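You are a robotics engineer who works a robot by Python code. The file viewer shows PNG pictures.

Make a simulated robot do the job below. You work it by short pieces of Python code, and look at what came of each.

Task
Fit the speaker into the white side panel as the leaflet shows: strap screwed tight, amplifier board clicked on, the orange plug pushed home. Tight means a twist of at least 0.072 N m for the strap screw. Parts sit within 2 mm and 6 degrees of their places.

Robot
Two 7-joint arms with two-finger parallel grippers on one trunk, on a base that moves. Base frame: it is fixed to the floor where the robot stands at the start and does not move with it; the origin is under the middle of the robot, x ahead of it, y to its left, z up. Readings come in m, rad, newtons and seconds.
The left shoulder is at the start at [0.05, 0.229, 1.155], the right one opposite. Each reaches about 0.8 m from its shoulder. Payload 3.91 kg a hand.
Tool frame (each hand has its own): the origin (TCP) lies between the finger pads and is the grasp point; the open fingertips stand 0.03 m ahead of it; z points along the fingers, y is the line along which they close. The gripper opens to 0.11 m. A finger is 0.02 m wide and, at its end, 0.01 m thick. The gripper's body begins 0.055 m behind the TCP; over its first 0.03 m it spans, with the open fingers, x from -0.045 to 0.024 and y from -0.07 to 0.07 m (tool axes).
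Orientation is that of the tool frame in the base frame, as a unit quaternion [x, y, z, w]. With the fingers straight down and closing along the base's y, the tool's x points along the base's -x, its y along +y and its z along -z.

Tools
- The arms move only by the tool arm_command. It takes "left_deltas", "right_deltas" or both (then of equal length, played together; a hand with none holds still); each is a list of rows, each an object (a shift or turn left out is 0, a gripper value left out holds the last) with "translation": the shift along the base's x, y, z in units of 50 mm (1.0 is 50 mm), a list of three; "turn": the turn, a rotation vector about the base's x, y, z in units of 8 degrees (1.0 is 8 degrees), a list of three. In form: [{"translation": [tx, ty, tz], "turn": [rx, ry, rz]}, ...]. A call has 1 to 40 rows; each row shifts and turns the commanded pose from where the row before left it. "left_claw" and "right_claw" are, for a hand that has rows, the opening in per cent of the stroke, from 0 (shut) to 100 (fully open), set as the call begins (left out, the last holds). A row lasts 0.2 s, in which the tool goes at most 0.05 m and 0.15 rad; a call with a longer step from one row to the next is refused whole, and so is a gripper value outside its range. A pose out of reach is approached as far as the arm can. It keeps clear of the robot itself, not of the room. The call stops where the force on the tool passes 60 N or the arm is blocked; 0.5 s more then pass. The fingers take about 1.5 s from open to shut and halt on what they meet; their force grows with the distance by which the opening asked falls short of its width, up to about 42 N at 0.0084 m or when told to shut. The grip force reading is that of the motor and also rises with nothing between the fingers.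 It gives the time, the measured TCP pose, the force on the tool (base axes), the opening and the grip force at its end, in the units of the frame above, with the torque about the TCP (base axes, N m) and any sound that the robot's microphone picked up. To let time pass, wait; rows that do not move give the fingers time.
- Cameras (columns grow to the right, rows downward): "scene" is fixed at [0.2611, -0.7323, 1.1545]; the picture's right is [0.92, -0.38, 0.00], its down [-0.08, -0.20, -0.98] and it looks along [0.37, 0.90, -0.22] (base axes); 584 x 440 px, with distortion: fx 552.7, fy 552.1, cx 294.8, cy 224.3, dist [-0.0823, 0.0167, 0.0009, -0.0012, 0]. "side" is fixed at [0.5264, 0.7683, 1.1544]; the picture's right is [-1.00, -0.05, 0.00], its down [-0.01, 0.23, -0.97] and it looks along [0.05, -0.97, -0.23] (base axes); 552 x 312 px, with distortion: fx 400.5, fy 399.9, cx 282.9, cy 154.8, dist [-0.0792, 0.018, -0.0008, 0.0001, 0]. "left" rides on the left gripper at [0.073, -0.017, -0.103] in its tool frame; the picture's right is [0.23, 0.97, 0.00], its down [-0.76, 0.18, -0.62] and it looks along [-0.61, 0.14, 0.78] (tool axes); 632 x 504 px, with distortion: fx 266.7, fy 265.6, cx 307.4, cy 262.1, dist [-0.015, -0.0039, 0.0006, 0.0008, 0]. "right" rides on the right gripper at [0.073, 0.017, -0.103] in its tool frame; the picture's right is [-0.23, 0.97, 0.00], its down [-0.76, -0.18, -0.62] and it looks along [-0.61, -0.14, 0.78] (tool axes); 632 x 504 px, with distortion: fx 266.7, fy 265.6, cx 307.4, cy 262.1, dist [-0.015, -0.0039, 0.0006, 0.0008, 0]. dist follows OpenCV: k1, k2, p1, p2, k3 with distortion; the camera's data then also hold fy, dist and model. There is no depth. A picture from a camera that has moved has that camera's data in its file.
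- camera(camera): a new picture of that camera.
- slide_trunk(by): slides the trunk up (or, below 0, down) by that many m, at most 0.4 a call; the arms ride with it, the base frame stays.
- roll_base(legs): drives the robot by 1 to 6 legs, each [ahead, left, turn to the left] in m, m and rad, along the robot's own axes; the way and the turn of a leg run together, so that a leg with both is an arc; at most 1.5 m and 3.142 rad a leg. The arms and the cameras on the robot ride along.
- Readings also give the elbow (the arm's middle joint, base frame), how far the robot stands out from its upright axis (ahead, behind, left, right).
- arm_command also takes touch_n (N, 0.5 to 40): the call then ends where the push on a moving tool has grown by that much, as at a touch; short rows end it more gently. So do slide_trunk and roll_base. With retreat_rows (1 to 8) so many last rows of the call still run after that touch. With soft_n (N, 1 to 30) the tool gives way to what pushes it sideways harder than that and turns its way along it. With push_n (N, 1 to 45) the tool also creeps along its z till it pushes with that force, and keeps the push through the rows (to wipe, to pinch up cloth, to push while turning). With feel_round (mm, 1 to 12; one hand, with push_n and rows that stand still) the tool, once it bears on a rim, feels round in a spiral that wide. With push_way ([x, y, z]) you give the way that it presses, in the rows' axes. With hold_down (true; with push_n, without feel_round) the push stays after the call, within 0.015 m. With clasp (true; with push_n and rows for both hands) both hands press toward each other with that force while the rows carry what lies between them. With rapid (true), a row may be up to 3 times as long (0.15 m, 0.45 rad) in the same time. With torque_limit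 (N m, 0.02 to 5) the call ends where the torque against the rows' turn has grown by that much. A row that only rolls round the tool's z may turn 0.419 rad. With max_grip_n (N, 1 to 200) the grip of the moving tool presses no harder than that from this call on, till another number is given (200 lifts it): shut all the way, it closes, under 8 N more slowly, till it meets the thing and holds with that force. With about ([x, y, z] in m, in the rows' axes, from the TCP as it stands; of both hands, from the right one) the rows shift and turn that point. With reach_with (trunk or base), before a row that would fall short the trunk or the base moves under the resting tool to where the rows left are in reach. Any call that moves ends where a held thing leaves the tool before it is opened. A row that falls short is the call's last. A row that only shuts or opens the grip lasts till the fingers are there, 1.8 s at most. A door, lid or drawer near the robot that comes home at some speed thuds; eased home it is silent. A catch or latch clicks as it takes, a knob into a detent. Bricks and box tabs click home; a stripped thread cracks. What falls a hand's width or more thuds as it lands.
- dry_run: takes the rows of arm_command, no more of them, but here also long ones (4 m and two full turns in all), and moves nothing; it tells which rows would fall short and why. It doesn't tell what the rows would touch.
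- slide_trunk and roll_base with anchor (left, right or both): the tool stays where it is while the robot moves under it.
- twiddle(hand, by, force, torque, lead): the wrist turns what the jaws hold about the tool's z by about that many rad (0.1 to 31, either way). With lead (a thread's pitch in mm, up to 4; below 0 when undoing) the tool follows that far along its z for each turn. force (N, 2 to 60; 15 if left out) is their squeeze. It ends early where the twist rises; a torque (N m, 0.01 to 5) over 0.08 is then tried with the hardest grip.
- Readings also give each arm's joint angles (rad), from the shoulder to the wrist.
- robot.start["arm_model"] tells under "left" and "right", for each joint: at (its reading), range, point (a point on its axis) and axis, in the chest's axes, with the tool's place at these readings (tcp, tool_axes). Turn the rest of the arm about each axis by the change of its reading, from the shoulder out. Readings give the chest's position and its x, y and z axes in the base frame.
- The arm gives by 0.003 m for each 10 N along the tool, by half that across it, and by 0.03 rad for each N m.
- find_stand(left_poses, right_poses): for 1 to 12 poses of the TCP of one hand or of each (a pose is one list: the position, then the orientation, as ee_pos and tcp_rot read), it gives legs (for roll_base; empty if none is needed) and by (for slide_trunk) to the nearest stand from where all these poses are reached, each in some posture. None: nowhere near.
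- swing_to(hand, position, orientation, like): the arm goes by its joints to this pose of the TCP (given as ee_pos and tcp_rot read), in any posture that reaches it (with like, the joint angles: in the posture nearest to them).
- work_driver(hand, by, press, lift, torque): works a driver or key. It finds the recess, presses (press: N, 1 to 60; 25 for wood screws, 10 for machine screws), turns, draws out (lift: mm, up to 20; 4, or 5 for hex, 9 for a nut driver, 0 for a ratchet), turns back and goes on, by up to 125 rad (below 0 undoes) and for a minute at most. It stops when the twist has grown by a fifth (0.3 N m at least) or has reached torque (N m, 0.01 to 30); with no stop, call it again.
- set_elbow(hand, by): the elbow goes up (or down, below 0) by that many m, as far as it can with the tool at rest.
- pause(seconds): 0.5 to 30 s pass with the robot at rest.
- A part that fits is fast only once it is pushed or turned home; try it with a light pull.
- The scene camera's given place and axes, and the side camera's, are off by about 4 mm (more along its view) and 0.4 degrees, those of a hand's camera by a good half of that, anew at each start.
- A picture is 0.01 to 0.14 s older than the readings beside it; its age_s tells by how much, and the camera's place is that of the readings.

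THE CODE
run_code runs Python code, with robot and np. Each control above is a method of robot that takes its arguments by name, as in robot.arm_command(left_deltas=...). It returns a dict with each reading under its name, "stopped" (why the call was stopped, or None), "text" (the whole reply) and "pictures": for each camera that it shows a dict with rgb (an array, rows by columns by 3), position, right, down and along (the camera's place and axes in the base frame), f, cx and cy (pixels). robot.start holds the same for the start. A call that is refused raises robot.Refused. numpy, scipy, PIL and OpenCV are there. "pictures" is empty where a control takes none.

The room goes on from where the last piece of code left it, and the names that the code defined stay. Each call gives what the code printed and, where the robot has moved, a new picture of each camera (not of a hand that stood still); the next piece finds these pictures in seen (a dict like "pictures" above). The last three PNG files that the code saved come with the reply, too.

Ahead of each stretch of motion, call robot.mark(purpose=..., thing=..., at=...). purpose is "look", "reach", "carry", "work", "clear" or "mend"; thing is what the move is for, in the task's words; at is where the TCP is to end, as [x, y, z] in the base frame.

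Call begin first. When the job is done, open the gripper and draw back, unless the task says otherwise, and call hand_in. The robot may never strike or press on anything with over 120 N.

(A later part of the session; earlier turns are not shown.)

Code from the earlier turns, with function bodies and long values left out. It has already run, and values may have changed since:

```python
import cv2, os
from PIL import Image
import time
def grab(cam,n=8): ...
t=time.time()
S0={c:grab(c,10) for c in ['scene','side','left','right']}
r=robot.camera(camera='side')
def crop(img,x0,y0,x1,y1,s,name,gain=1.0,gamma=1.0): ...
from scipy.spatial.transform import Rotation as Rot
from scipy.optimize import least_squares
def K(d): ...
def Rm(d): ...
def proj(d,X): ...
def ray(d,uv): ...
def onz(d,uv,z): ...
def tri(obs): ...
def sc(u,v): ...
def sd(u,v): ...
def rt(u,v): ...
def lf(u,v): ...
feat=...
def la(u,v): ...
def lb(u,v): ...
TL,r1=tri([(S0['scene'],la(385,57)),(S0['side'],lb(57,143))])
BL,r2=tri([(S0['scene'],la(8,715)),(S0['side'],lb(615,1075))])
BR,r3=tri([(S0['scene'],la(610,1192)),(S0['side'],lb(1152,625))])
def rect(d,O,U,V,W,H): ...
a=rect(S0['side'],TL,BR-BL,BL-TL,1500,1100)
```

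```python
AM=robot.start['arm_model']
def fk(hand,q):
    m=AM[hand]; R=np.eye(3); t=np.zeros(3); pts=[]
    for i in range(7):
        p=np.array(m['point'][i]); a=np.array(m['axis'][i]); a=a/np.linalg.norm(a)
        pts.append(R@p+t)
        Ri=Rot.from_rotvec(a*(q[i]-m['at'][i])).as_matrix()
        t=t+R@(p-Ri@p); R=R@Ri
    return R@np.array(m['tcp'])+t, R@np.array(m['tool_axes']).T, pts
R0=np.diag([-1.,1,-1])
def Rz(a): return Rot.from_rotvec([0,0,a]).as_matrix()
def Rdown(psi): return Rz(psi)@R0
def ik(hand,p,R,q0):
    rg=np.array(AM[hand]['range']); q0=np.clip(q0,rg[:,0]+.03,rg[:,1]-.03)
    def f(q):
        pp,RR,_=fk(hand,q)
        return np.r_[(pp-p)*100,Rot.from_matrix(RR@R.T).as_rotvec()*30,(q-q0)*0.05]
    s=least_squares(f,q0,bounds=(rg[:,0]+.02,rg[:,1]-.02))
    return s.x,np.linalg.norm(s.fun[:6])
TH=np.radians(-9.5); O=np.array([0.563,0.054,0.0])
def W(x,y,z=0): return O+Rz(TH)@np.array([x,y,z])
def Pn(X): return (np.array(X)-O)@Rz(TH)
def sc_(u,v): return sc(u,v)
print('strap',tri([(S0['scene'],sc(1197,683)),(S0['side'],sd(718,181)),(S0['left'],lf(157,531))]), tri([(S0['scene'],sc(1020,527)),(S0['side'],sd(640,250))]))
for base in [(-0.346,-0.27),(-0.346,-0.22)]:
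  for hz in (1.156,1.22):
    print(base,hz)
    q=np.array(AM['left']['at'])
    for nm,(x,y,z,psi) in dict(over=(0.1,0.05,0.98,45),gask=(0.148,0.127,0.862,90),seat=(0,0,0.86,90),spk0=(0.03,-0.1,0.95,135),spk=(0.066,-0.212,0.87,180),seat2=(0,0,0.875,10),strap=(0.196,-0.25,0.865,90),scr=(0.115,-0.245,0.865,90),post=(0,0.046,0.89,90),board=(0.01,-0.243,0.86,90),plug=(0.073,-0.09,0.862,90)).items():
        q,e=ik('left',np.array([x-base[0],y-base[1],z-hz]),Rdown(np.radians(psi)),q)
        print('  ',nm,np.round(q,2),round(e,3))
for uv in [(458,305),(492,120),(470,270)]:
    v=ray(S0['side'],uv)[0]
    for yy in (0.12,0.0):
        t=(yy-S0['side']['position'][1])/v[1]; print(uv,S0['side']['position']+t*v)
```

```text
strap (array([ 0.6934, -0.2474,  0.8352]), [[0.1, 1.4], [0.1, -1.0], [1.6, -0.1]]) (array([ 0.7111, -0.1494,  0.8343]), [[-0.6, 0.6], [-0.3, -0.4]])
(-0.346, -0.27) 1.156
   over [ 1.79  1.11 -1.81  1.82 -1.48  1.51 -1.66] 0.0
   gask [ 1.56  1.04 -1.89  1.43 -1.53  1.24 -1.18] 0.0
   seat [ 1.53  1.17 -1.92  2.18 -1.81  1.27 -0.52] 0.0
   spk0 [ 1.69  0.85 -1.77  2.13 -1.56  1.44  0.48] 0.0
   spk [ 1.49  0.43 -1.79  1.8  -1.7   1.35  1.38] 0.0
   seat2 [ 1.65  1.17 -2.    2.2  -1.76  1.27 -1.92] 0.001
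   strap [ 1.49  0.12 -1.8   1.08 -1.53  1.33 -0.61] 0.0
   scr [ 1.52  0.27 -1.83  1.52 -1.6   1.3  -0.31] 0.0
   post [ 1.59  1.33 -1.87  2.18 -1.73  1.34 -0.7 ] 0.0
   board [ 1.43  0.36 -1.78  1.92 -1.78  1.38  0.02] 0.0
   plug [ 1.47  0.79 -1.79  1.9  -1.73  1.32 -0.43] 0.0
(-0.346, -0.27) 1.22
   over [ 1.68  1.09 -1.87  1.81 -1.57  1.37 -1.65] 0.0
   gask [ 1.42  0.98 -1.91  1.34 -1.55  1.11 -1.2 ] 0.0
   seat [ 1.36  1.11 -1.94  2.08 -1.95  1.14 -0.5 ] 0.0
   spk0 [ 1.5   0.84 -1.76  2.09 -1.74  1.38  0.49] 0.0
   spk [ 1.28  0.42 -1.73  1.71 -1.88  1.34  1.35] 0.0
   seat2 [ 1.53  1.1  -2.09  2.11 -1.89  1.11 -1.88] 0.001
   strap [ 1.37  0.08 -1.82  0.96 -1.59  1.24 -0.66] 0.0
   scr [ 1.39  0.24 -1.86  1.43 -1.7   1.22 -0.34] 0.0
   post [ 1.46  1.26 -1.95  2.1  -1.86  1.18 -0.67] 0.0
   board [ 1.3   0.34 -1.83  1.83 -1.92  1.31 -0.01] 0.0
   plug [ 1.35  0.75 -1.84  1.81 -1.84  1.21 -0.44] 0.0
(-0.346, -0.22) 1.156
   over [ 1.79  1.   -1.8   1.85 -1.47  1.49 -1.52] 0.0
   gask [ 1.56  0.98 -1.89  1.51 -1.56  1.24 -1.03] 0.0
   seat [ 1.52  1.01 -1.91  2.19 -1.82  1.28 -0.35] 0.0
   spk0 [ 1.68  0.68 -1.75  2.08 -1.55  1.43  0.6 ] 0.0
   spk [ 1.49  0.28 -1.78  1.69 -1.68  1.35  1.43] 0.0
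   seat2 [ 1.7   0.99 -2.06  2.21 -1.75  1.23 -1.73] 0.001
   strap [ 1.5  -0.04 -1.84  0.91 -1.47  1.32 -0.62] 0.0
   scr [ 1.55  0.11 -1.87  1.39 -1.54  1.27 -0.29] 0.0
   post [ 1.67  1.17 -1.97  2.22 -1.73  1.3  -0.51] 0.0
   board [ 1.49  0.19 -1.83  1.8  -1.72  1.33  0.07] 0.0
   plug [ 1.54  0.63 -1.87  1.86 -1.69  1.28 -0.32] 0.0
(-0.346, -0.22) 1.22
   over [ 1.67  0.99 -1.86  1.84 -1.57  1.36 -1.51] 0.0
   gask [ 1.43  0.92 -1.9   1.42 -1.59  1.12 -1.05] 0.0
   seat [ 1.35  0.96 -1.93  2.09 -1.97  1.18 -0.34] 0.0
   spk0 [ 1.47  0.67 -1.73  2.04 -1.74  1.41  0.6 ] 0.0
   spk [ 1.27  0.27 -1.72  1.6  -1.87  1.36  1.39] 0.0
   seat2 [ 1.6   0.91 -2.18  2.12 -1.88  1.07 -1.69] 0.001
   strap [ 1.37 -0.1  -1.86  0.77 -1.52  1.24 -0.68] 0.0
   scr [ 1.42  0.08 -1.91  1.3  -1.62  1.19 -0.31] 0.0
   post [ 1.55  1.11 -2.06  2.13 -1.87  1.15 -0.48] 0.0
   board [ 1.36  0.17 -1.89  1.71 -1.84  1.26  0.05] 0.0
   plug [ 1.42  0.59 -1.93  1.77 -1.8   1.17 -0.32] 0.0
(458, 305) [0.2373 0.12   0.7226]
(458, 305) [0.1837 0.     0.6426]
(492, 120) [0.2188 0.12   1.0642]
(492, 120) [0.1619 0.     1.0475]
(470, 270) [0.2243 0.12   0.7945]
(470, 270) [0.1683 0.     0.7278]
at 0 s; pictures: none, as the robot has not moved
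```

```python
LAST={}
def show(r,hand='left'):
    global LAST
    LAST=r
    p=np.array(r[hand+'_ee_pos']); R=Rot.from_quat(r[hand+'_tcp_rot']).as_matrix()
    rv=Rot.from_matrix(R@R0.T@Rz(-TH)).as_euler('ZYX',degrees=True)
    print('t',r['clock'],'stop',r['stopped'],'| P',np.round(Pn(p),4),'ypr',np.round(rv,2),'F',r[hand+'_wrist_force'],'T',r[hand+'_torque'],'w',r[hand+'_gripper_width'],'gf',r[hand+'_finger_force'])
    extra=[l for l in r['text'].split('\n') if not any(l.startswith(k) for k in ('left_','right_','clock','trunk travel','robot x','stands out','chest'))]
    if extra: print('   ',' / '.join(extra))
b=W(-0.35,-0.25)[:2]-np.array([-0.0018,-0.0006]); leg=Rz(-TH/2)[:2,:2]@b
print(leg)
robot.mark(purpose='reach',thing='red gasket ring',at=W(0.04,-0.095,1.084).tolist())
r=robot.roll_base(legs=[[float(leg[0]),float(leg[1]),float(TH)]])
print(r['text']); show(r)
```

```text
[ 0.1888 -0.119 ]
clock: 6.0
left_ee_pos: [0.5688, -0.0261, 1.0841]
left_tcp_rot: [0.074, 0.997, 0.0, 0.001]
left_wrist_force: [-0.6, 0.4, 0.0]
left_torque: [0.02, -0.02, -0.01]
left_gripper_width: 0.1101
left_finger_force: 0.0
left_joint angles: [1.955, 0.766, -1.625, 1.993, -1.23, 1.651, -1.908]
left_elbow: [0.4972, 0.2618, 1.2423]
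right_ee_pos: [0.4606, -0.3088, 1.1495]
right_tcp_rot: [0.076, 0.997, 0.001, 0.0]
right_wrist_force: [-0.5, 0.3, 0.2]
right_torque: [0.0, 0.01, 0.02]
right_gripper_width: 0.1101
right_finger_force: 0.0
right_joint angles: [1.726, 0.675, -1.068, 2.093, -1.133, 2.011, -1.593]
right_elbow: [0.3963, -0.5682, 1.2027]
trunk travel left (down, up): [-0.375, 0.128]
robot x, y, heading: [0.1648, -0.1204, -0.152]
stands out: [0.432, 0.295, 0.489, 0.479]
chest position: [0.1629, -0.1201, 1.1548]
chest axes: [[0.9887, -0.1502, 0.0], [0.1502, 0.9887, 0.0], [0.0, 0.0, 1.0]]
stops so far: 1
stopped in leg 1: the robot was blocked (the scanner: something stands in the base's way); the commanded pose is now the measured one
t 6.0 stop stopped in leg 1: the robot was blocked (the scanner: something stands in the base's way); the commanded pose is now the measured one | P [ 0.0189 -0.078   1.0841] ypr [ 1.01 -0.11 -0.01] F [-0.6, 0.4, 0.0] T [0.02, -0.02, -0.01] w 0.1101 gf 0.0
    stops so far: 1 / stopped in leg 1: the robot was blocked (the scanner: something stands in the base's way); the commanded pose is now the measured one
at 6 s; pictures: scene, right, left, side
```

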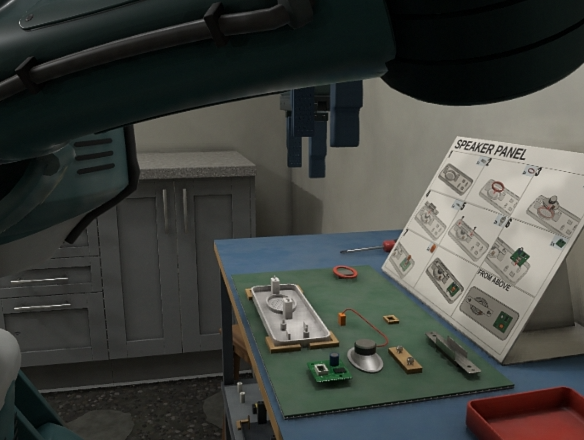

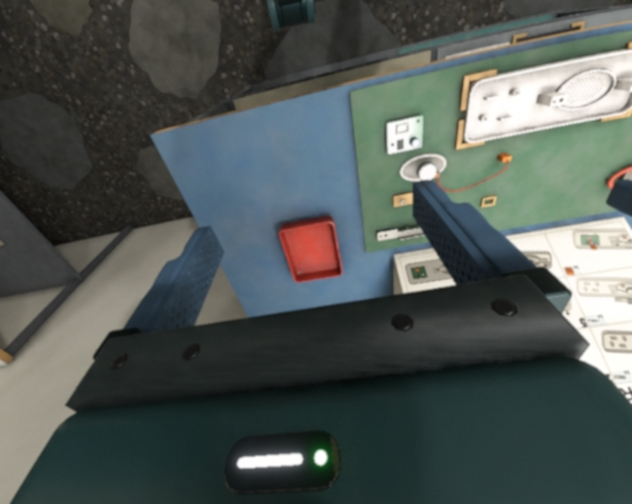

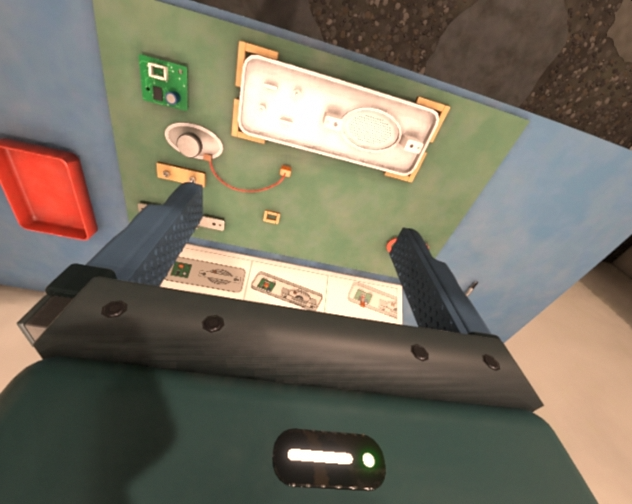

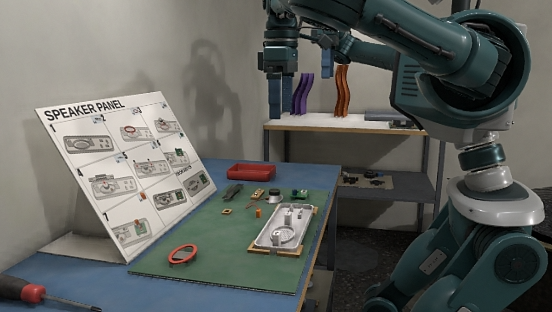

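```python
def grab(cam,n=4):
    ims=[];d=None
    for i in range(n):
        r=robot.camera(camera=cam)
        d=r['pictures'][cam]
        ims.append(d['rgb'].astype(np.float32))
    d=dict(d); d['rgb']=np.clip(np.mean(ims,0)+.5,0,255).astype(np.uint8); d['f32']=np.mean(ims,0)
    if cam in('left','right'):
        d['tcp']=np.array(LAST[cam+'_ee_pos']); d['quat']=np.array(LAST[cam+'_tcp_rot']); d['w']=LAST[cam+'_gripper_width']
    return d
S1={c:grab(c,4) for c in ['left','right']}
print({k:v for k,v in S1['left'].items() if k not in('rgb','f32')})
print(repr(r['left_ee_pos']),repr(r['left_tcp_rot']), [float(x) for x in S1['left']['position']],[float(x) for x in S1['left']['right']])
crop(S1['left']['f32'],125,30,305,240,6,'a.png',1,1.3)
crop(S1['left']['f32'],225,30,460,190,6,'b.png',1,2.5)
crop(S1['right']['f32'],370,40,632,250,5,'c.png',1,1.5)
```

```text
{'position': array([ 0.4932, -0.0331,  1.1854]), 'right': array([-0.0799,  0.9968, -0.0013]), 'down': array([0.7786, 0.0632, 0.6243]), 'along': array([ 0.6223,  0.0488, -0.7812]), 'f': 266.7, 'cx': 307.4, 'cy': 262.1, 'fy': 265.6, 'dist': array([-0.015 , -0.0039,  0.0006,  0.0008,  0.    ]), 'model': 'radial', 'age_s': 0.027, 'tcp': array([ 0.5688, -0.0261,  1.0841]), 'quat': array([0.074, 0.997, 0.   , 0.001]), 'w': 0.1101}
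[0.5688, -0.0261, 1.0841] [0.074, 0.997, 0.0, 0.001] [0.4932, -0.0331, 1.1854] [-0.0799, 0.9968, -0.0013]
at 6 s; pictures: a.png, b.png, c.png
```

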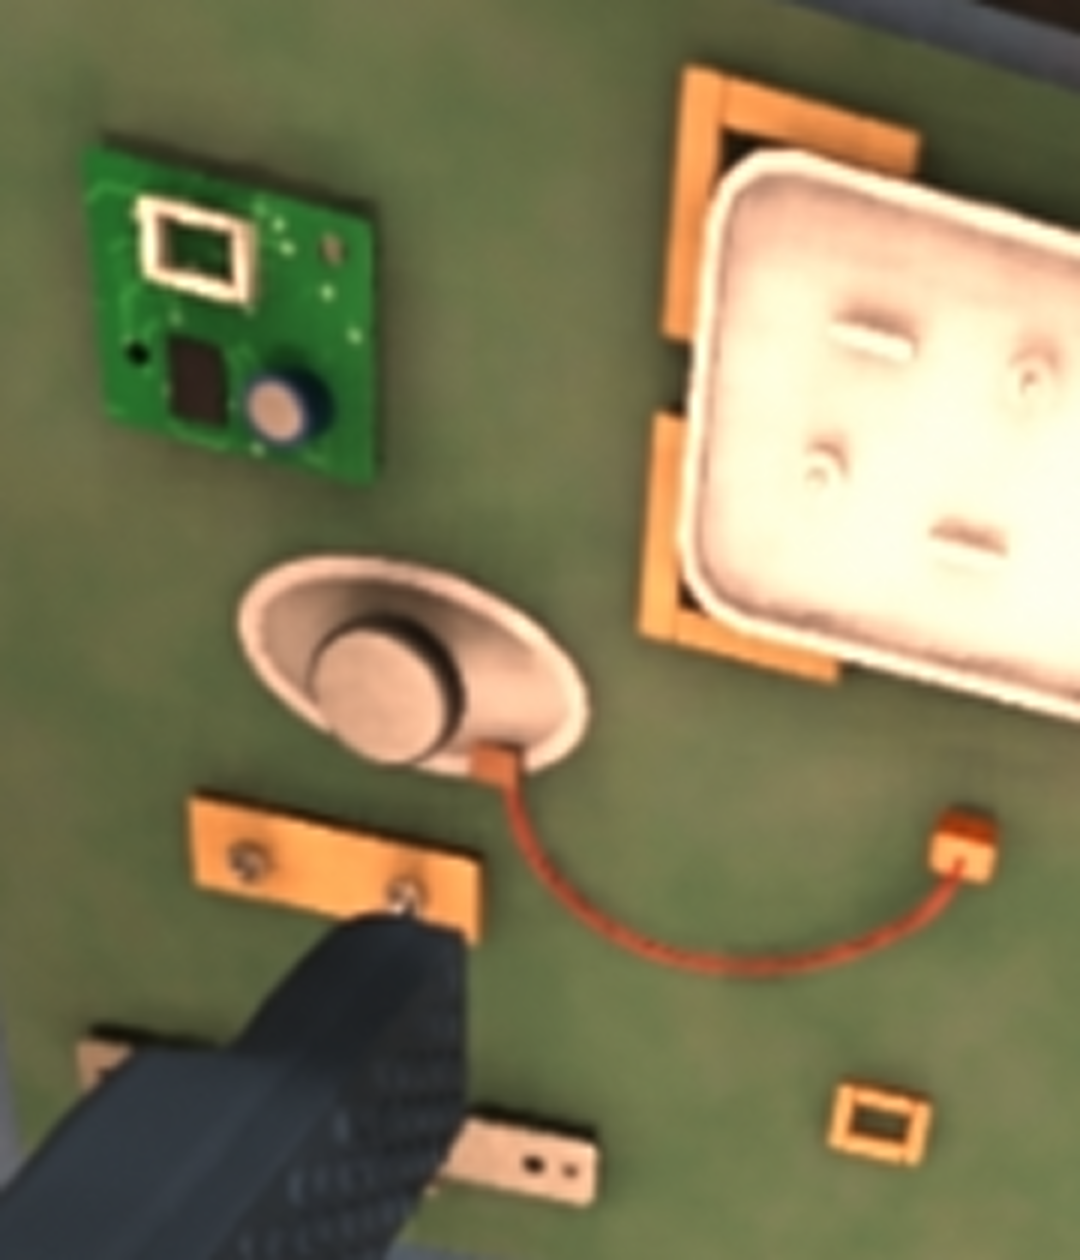

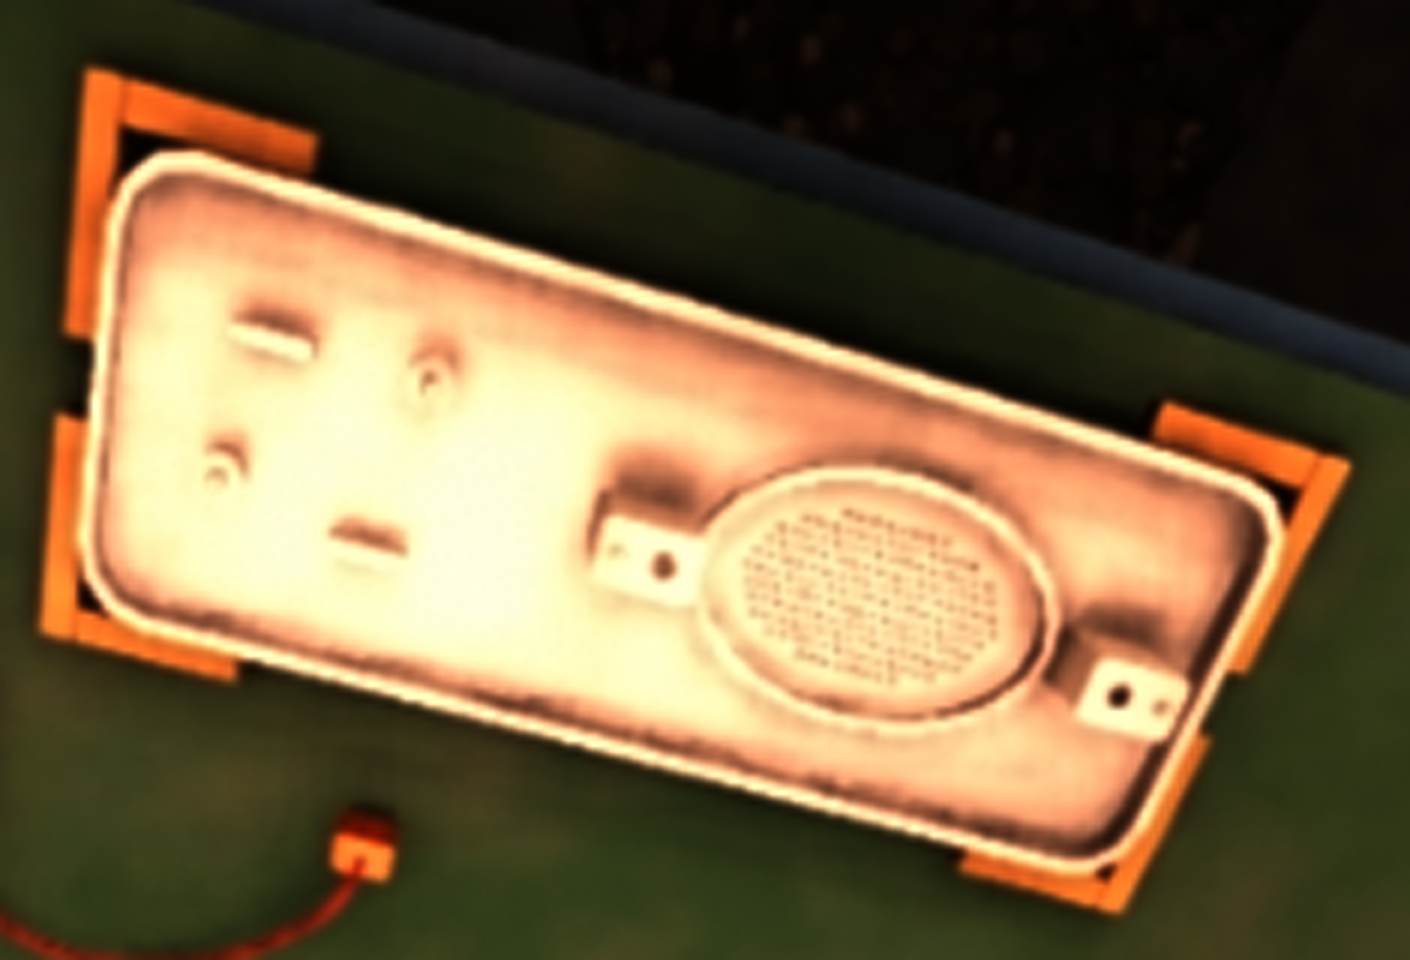

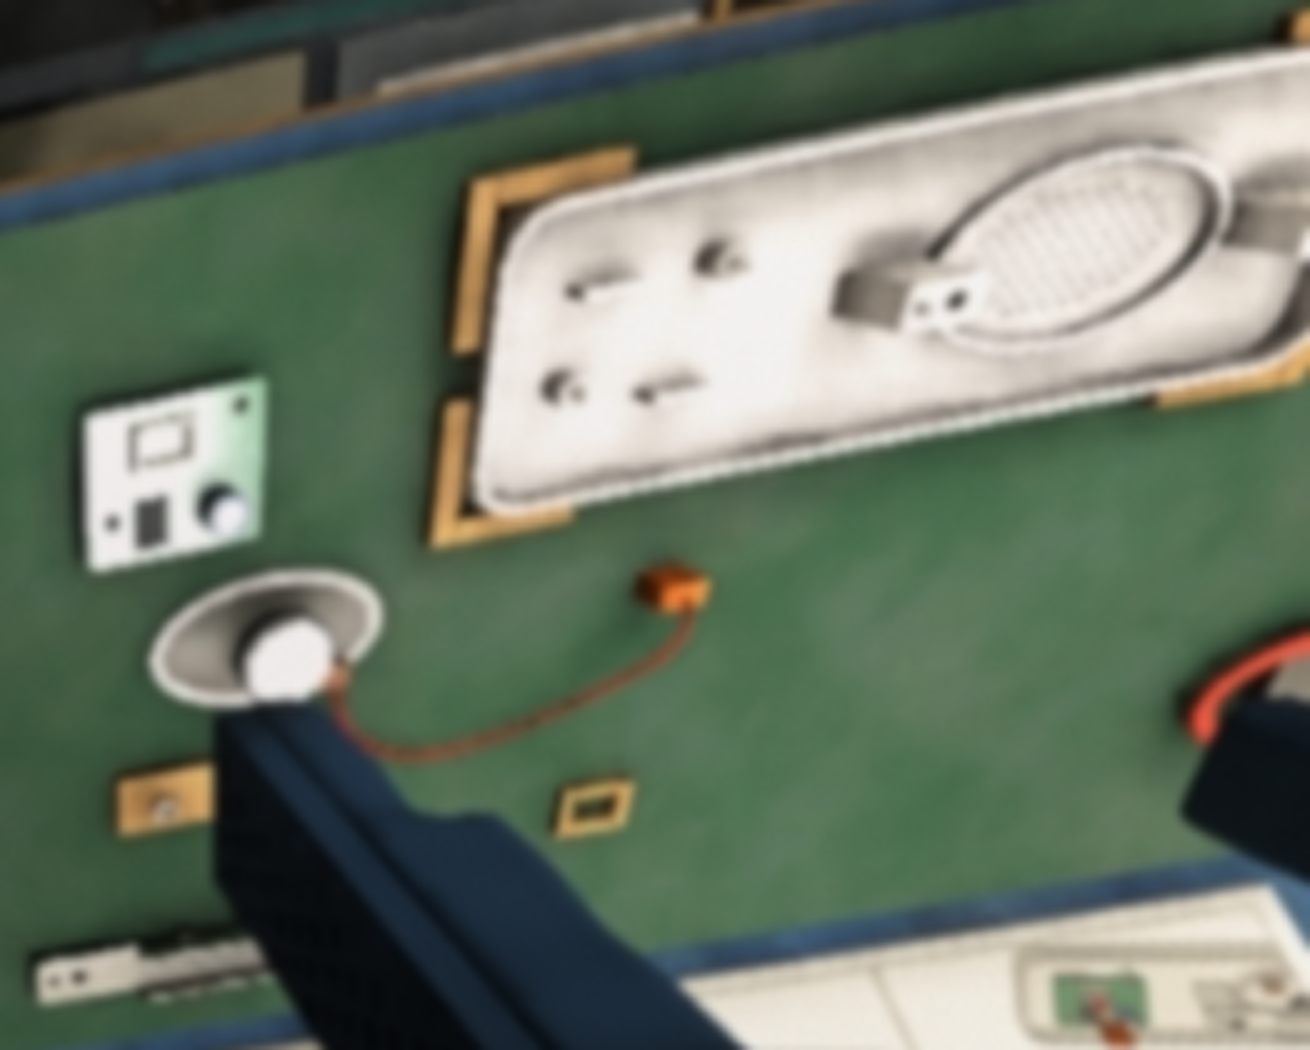

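```python
CAMS={'scene':S0['scene'],'side':S0['side'],'l0':S0['left'],'r0':S0['right'],'l1':S1['left'],'r1':S1['right']}
for k,h in (('l0','left'),('r0','right')):
    CAMS[k]['tcp']=np.array(robot.start[h+'_ee_pos']); CAMS[k]['quat']=np.array(robot.start[h+'_tcp_rot'])
OBS={}
def ob(cam,org,s,**kw):
    for k,(u,v) in kw.items(): OBS.setdefault(k,{})[cam]=(org[0]+(u+.5)/s-.5,org[1]+(v+.5)/s-.5)
mp={'scene':'scene','side':'side','left':'l0','right':'r0'}
for k,f in feat.items():
    if k=='gask': continue
    for c,uv in f.items(): OBS.setdefault(k,{})[mp[c]]=uv
ob('l1',(125,30),6,nestNR=(687,65),nestFR=(640,631),mag=(382,694),cap=(275,409),sock=(194,250),plug=(962,862),holder=(880,1123),scr1=(246,863),scr2=(404,897),bh1=(331,247),bh2=(137,354),shL=(534,1164))
ob('l1',(225,30),6,nestNL=(1351,463),nestFL=(1119,913),postR=(663,566),postL=(1120,696))
ob('r1',(370,40),5,nestNR=(472,182),nestFR=(432,547),postR=(957,300),mag=(288,660),cap=(227,516),sock=(161,441),plug=(689,592),holder=(595,808),scr1=(165,808),bh1=(240,404),bh2=(112,523),shR=(80,977))
ob('scene',(230,230),5,shR=(1197,683),shL=(1020,527),bh2=(553,729),bh1=(410,669))
ob('l0',(0,130),4,shR=(157,531),bh2=(118,217),bh1=(223,188))
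# nominal mounts from the start data
def mount(hand):
    a=0.23 if hand=='left' else -0.23
    d=S0[hand]; Rt=Rot.from_quat(robot.start[hand+'_tcp_rot']).as_matrix()
    return Rm(d)@Rt, (d['position']-np.array(robot.start[hand+'_ee_pos']))@Rt
print(mount('left'),mount('right'))
def mkcam(d,p,R):
    e=dict(d); e['position']=np.array(p); e['right'],e['down'],e['along']=R; return e
def BA(verbose=True,names=None):
    global CF,PT,HE
    cams=list(CAMS); pts=[k for k in OBS if len(OBS[k])>=2]
    X0=np.array([tri([(CAMS[c],np.array(uv)) for c,uv in OBS[k].items()])[0] for k in pts])
    nc=len(cams); Rs={c:Rm(CAMS[c]) for c in cams}
    def build(x):
        out={}
        for i,c in enumerate(cams):
            e=x[12+6*i:18+6*i]; d=CAMS[c]; R=Rs[c]; p=d['position']
            if c[0] in 'lr':
                h=x[0:6] if c[0]=='l' else x[6:12]
                p=p+h[:3]@R; R=Rot.from_rotvec(h[3:]).as_matrix()@R
            out[c]=mkcam(d,p+e[:3],Rot.from_rotvec(e[3:]).as_matrix()@R)
        return out
    idx={c:[j for j,k in enumerate(pts) if c in OBS[k]] for c in cams}
    uvs={c:np.array([OBS[pts[j]][c] for j in idx[c]]) for c in cams}
    def f(x):
        C=build(x); X=x[12+6*nc:].reshape(-1,3); res=[x[0:3]/.002,x[3:6]/.004,x[6:9]/.002,x[9:12]/.004]
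        for i,c in enumerate(cams):
            e=x[12+6*i:18+6*i]
            res+= [e[:3]/.0007,e[3:]/.0015] if c[0] in 'lr' else [e[:3]/.004,e[3:]/.007]
            if idx[c]: res.append(((proj(C[c],X[idx[c]])-uvs[c])/(0.3 if c[0]=='l' else 0.45)).ravel())
        return np.concatenate(res)
    s=least_squares(f,np.r_[np.zeros(12+6*nc),X0.ravel()],loss='soft_l1',f_scale=2.0,x_scale=1e-3)
    CF=build(s.x); X=s.x[12+6*nc:].reshape(-1,3); PT=dict(zip(pts,X)); HE=s.x[:12]
    cov=np.sqrt(np.diag(np.linalg.inv(s.jac.T@s.jac)))
    print('HE left',HE[:6]*1e3,'+-',cov[:6]*1e3)
    if verbose:
        for i,c in enumerate(cams): print(c,s.x[12+6*i:18+6*i]*1e3)
        for j,k in enumerate(pts):
            if names and k not in names: continue
            print(k,Pn(X[j]),' '.join('%s(%.1f,%.1f)'%(c,*(proj(CF[c],X[j])[0]-uv)) for c,uv in OBS[k].items()))
BA()
crop(S0['side']['f32'],160,235,210,275,20,'a.png',1.2)
crop(S0['scene']['f32'],322,255,368,290,22,'b.png',1.4)
crop(S0['scene']['f32'],240,270,345,360,11,'c.png',1.2)
```

```text
(array([[ 0.2269,  0.9739,  0.0003],
       [-0.7625,  0.1778, -0.6221],
       [-0.606 ,  0.1409,  0.7829]]), array([ 0.0726, -0.0169, -0.1034])) (array([[-0.2276,  0.9738, -0.0012],
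       [-0.7614, -0.1787, -0.6232],
       [-0.6071, -0.1409,  0.782 ]]), array([ 0.074 ,  0.0157, -0.1048]))
HE left [ 0.6415  0.1563 -1.4563 -1.9777 -3.809  -1.3855] +- [1.5502 1.5537 1.5153 3.1672 2.6898 2.221 ]
scene [ 0.4583 -0.8686 -1.544   1.1748  1.2085  0.4234]
side [ 1.5798  0.209  -0.3232 -3.7271 -4.5837 -2.4977]
l0 [-0.0542 -0.3991 -0.1657 -0.6591  0.647  -0.163 ]
r0 [-0.1092  0.0634 -0.042  -0.1521 -0.1042 -0.0146]
l1 [ 0.0154  0.4655  0.3149  0.3767 -1.2024 -0.0292]
r1 [ 0.0863 -0.1015 -0.0444  0.1683  0.4605 -0.0584]
mag [ 0.0645 -0.2133  0.8498] scene(-0.3,0.2) side(0.3,0.1) r0(0.0,-0.2) l0(0.3,0.5) l1(-0.4,-0.1) r1(-0.0,0.1)
cap [ 0.0181 -0.2316  0.8477] scene(-0.1,0.3) side(-0.1,0.3) r0(-0.1,-0.1) l0(-0.4,0.2) l1(0.2,0.0) r1(0.2,-0.2)
sock [-0.003  -0.2474  0.841 ] scene(0.1,0.3) side(0.2,0.3) r0(-0.3,-0.2) l0(-0.1,0.2) l1(-0.0,-0.2) r1(0.7,0.6)
plug [ 0.0722 -0.0931  0.8425] scene(0.1,-0.3) side(-0.1,0.3) r0(0.3,0.7) l1(0.1,-0.5) r1(-0.3,0.7)
scr1 [ 0.1129 -0.2468  0.8383] scene(0.1,-0.3) side(-0.0,-0.3) r0(-0.2,0.1) l0(0.1,-0.5) l1(0.0,0.2) r1(-0.1,0.0)
scr2 [ 0.1126 -0.2129  0.8381] scene(-0.0,-0.1) side(-0.0,-0.2) r0(0.1,0.2) l0(0.0,-0.3) l1(-0.0,0.1)
postL [-0.0013  0.0449  0.8564] scene(0.5,0.5) side(1.0,-0.8) l0(0.2,-0.2) l1(0.1,0.2)
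postR [-0.0013 -0.0496  0.8563] scene(-0.1,-0.2) side(-0.3,-0.1) r0(-0.2,-0.3) l1(-0.0,0.1) r1(-0.0,-0.3)
holder [ 0.1476 -0.1001  0.8311] scene(0.0,0.1) side(0.1,0.0) r0(0.0,-0.1) l1(-0.1,0.1) r1(0.1,-0.1)
matNR [-0.0614 -0.3125  0.8239] scene(-0.1,0.1) side(0.1,-0.2) r0(0.1,0.2)
matNL [-0.0601  0.1837  0.8245] scene(-0.1,0.0) side(-0.1,-0.0)
matFL [0.2179 0.1824 0.8255] scene(0.0,-0.0) side(0.0,0.0)
nestNR [-0.0488 -0.1666  0.8326] scene(-0.1,-0.5) side(-0.2,-0.4) r0(0.3,0.1) l0(0.3,-0.8) l1(-0.2,0.3) r1(-0.1,-0.1)
nestFR [ 0.0449 -0.1666  0.8333] scene(0.2,-0.2) r0(-0.0,-0.3) l1(0.0,0.0) r1(-0.1,-0.1)
nestNL [-0.0488  0.0782  0.8319] scene(-0.4,-0.1) side(-0.3,0.5) r0(-0.0,-0.0) l0(-0.1,0.4) l1(-0.0,-0.2)
nestFL [0.0458 0.0777 0.8325] side(-0.2,0.2) l0(-0.3,-0.1) l1(0.2,0.0)
bh1 [-0.0081 -0.2253  0.8358] l1(0.2,0.1) r1(-0.0,-0.3) scene(0.2,0.1) l0(-0.3,-0.0)
bh2 [ 0.0173 -0.2615  0.8358] l1(-0.1,-0.1) r1(-0.1,0.1) scene(0.2,-0.3) l0(0.2,-0.1)
shL [ 0.1772 -0.1826  0.8357] l1(0.0,-0.1) scene(0.1,-0.1)
shR [ 0.1773 -0.2769  0.8348] r1(-0.3,-0.1) scene(-0.3,0.2) l0(-0.0,0.3)
at 6 s; pictures: a.png, b.png, c.png
```

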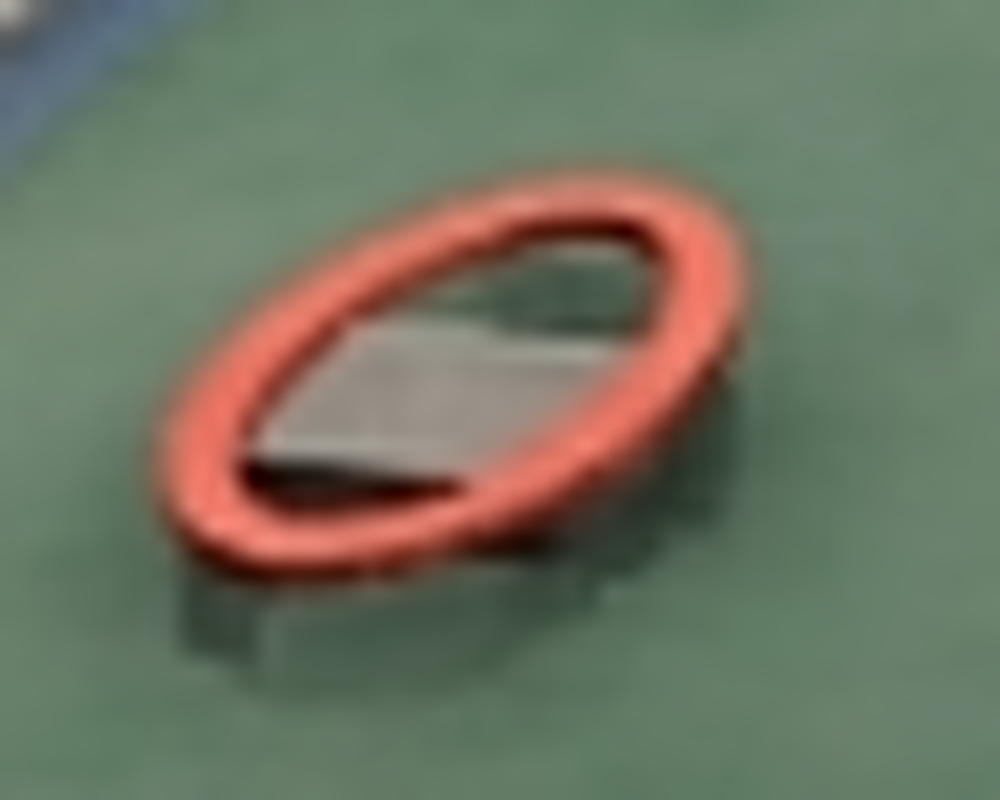

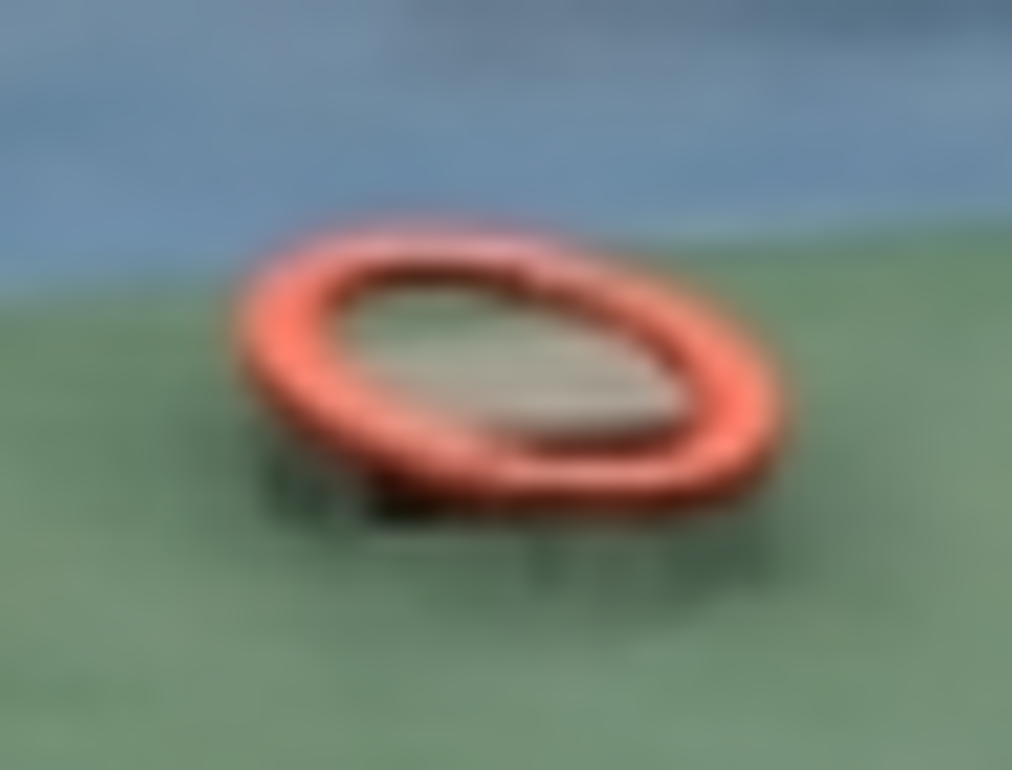

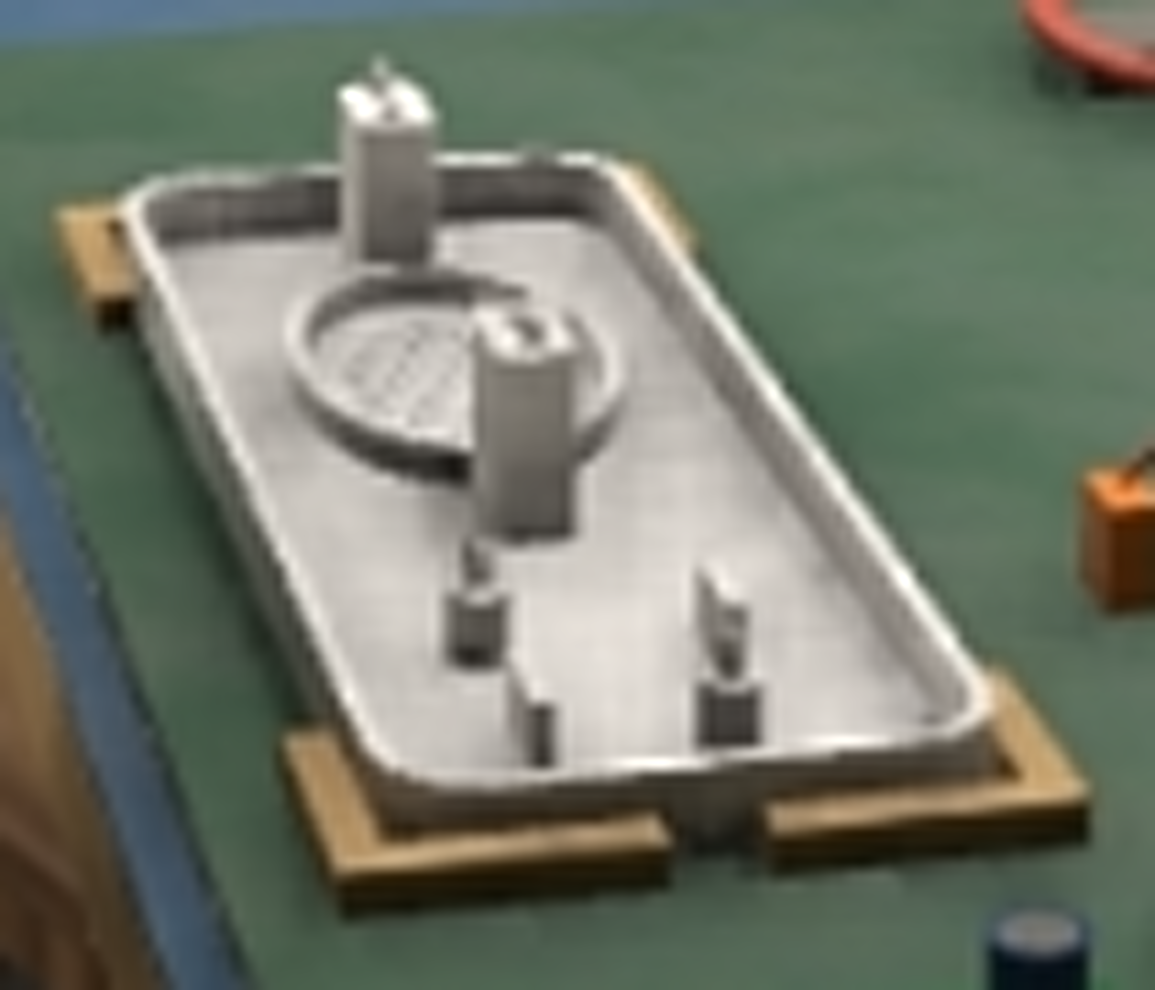

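```python
from scipy.interpolate import CubicSpline, PchipInterpolator
from scipy.spatial.transform import Slerp
def Rp(psi,tilt=(0,0)):   # tool orientation: yaw psi (deg) in the panel frame, small tilts (deg) about panel x,y
    return Rz(TH)@Rot.from_rotvec(np.radians([tilt[0],tilt[1],0])).as_matrix()@Rz(np.radians(psi))@R0
CMD={'left':dict(p=Pn([0.5684,-0.0267,1.0838]),psi=0.85),'right':dict(p=Pn([0.4606,-0.3088,1.1495]),psi=0.85)}
LOG=[]
def plan(hand,wps,v=0.2,w=32.,n=None,ease=True):
    # wps: list of (x,y,z,psi) in the panel frame; v m/s and w deg/s are peak speeds
    c=CMD[hand]; A=np.array([list(c['p'])+[c['psi']]]+[list(q) for q in wps],float)
    seg=np.maximum(np.maximum(np.linalg.norm(np.diff(A[:,:3],axis=0),axis=1)/v,np.abs(np.diff(A[:,3]))/w),1e-4)
    s=np.r_[0,np.cumsum(seg)]
    f=PchipInterpolator(s,A) if len(A)>2 else (lambda t: A[0]+np.outer(t/s[-1],A[1]-A[0]))
    tt=np.linspace(0,s[-1],600); B=f(tt)
    ds=np.maximum(np.linalg.norm(np.diff(B[:,:3],axis=0),axis=1)/v,np.abs(np.diff(B[:,3]))/w)+1e-9
    S=np.r_[0,np.cumsum(ds)]
    if n is None: n=int(np.ceil(S[-1]/0.2))+(2 if ease and S[-1]>0.3 else 0); n=max(n,1)
    wt=np.ones(n)
    if ease and n>=4: wt[0]=wt[-1]=0.33; wt[1]=wt[-2]=0.72
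    u=np.r_[0,np.cumsum(wt)]/wt.sum()*S[-1]
    Q=np.array([np.interp(u,S,B[:,i]) for i in range(4)]).T; Q[-1]=A[-1]
    D=np.diff(Q,axis=0)
    rows=[{'translation':(Rz(TH)@d[:3]/0.05).tolist(),'turn':[0,0,float(d[3]/8)]} for d in D]
    return rows,A[-1]
def go(wps,claw=None,hand='left',v=0.2,w=36.,n=None,hold=0,other=None,ease=True,**kw):
    rows,end=plan(hand,wps,v,w,n,ease); rows+= [{}]*hold
    a={hand+'_deltas':rows}
    if claw is not None: a[hand+'_claw']=float(claw)
    oh='right' if hand=='left' else 'left'
    if other is not None:
        r2,e2=plan(oh,other,n=len(rows)); a[oh+'_deltas']=r2
    r=robot.arm_command(**a,**kw)
    CMD[hand]=dict(p=end[:3].copy(),psi=end[3])
    if other is not None: CMD[oh]=dict(p=e2[:3].copy(),psi=e2[3])
    show(r,hand)
    if r['stopped']:
        CMD[hand]['p']=Pn(r[hand+'_ee_pos']); print('CMD reset to reading')
    else: print('   cmd',np.round(end,4),'read-cmd mm',np.round((Pn(r[hand+'_ee_pos'])-end[:3])*1e3,1))
    LOG.append((dict(CMD[hand]),{k:v for k,v in r.items() if k!='pictures'}))
    return r
rows,_=plan('left',[(0.11,0.07,0.99,65),(0.148,0.127,0.916,90)],w=36)
print(len(rows)); print(robot.dry_run(left_deltas=rows)['text'])
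robot.mark(purpose='reach',thing='red gasket ring',at=W(0.148,0.127,0.916).tolist())
r=go([(0.11,0.07,0.99,65),(0.148,0.127,0.916,90)],claw=52)
print(r['text'])
CAMS['l2']=grab('left',4)
crop(CAMS['l2']['f32'],0,0,632,320,2.4,'a.png')
```

```text
15
every row is in reach
t 9.5 stop None | P [0.1474 0.1277 0.9163] ypr [90.17 -0.13 -0.34] F [-0.4, 0.5, 0.4] T [0.0, 0.01, 0.0] w 0.0577 gf 0.1
    left joints allow a turn about the tool's z of: [1.745, -4.189] / stops so far: 1
   cmd [ 0.148  0.127  0.916 90.   ] read-cmd mm [-0.6  0.7  0.3]
clock: 9.5
left_ee_pos: [0.7295, 0.1556, 0.9163]
left_tcp_rot: [-0.647, 0.762, -0.001, 0.003]
left_wrist_force: [-0.4, 0.5, 0.4]
left_torque: [0.0, 0.01, 0.0]
left_gripper_width: 0.0577
left_finger_force: 0.1
left_joint angles: [1.672, 0.942, -1.885, 1.419, -1.48, 1.349, -1.124]
left_elbow: [0.4762, 0.3064, 1.1691]
right_ee_pos: [0.4605, -0.3088, 1.1491]
right_tcp_rot: [0.076, 0.997, 0.001, 0.0]
right_wrist_force: [0.8, 0.2, -0.5]
right_torque: [-0.02, -0.02, 0.0]
right_gripper_width: 0.1101
right_finger_force: 0.0
right_joint angles: [1.726, 0.675, -1.068, 2.093, -1.133, 2.011, -1.593]
right_elbow: [0.3963, -0.5708, 1.2001]
left joints allow a turn about the tool's z of: [1.745, -4.189]
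trunk travel left (down, up): [-0.375, 0.128]
robot x, y, heading: [0.1648, -0.1204, -0.152]
stands out: [0.576, 0.295, 0.534, 0.479]
chest position: [0.1628, -0.12, 1.1545]
chest axes: [[0.9887, -0.1502, 0.0001], [0.1502, 0.9887, -0.0001], [-0.0001, 0.0001, 1.0]]
stops so far: 1
at 9 s; pictures: scene, left, side, a.png
```

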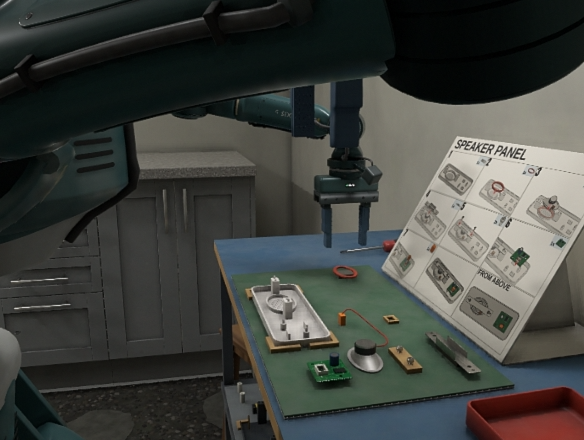

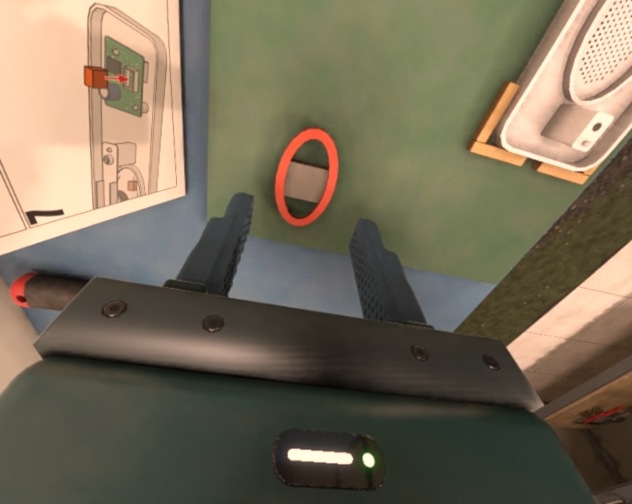

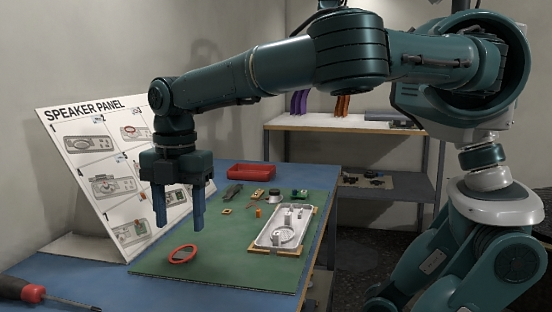

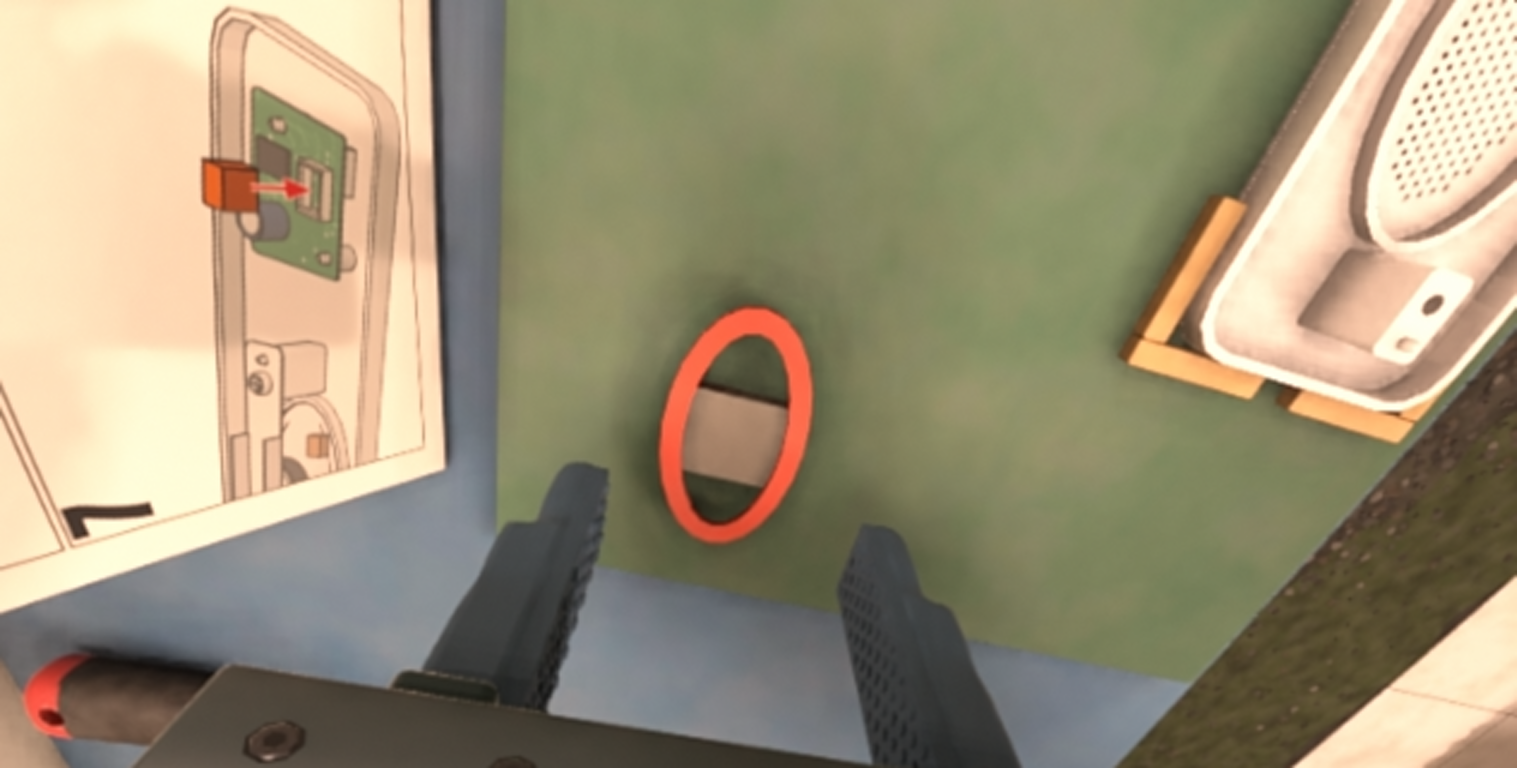

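```python
d=CAMS['l2']
crop(d['f32'],215,115,395,275,8,'a.png',1.3)
crop(d['f32'],460,0,632,195,7,'b.png',1.0,1.8)
a=np.ascontiguousarray(np.rot90(d['f32'][0:215,75:175],-1)); crop(a,0,0,215,100,7,'c.png',1,1.8)
```

```text
at 9 s; pictures: a.png, b.png, c.png
```

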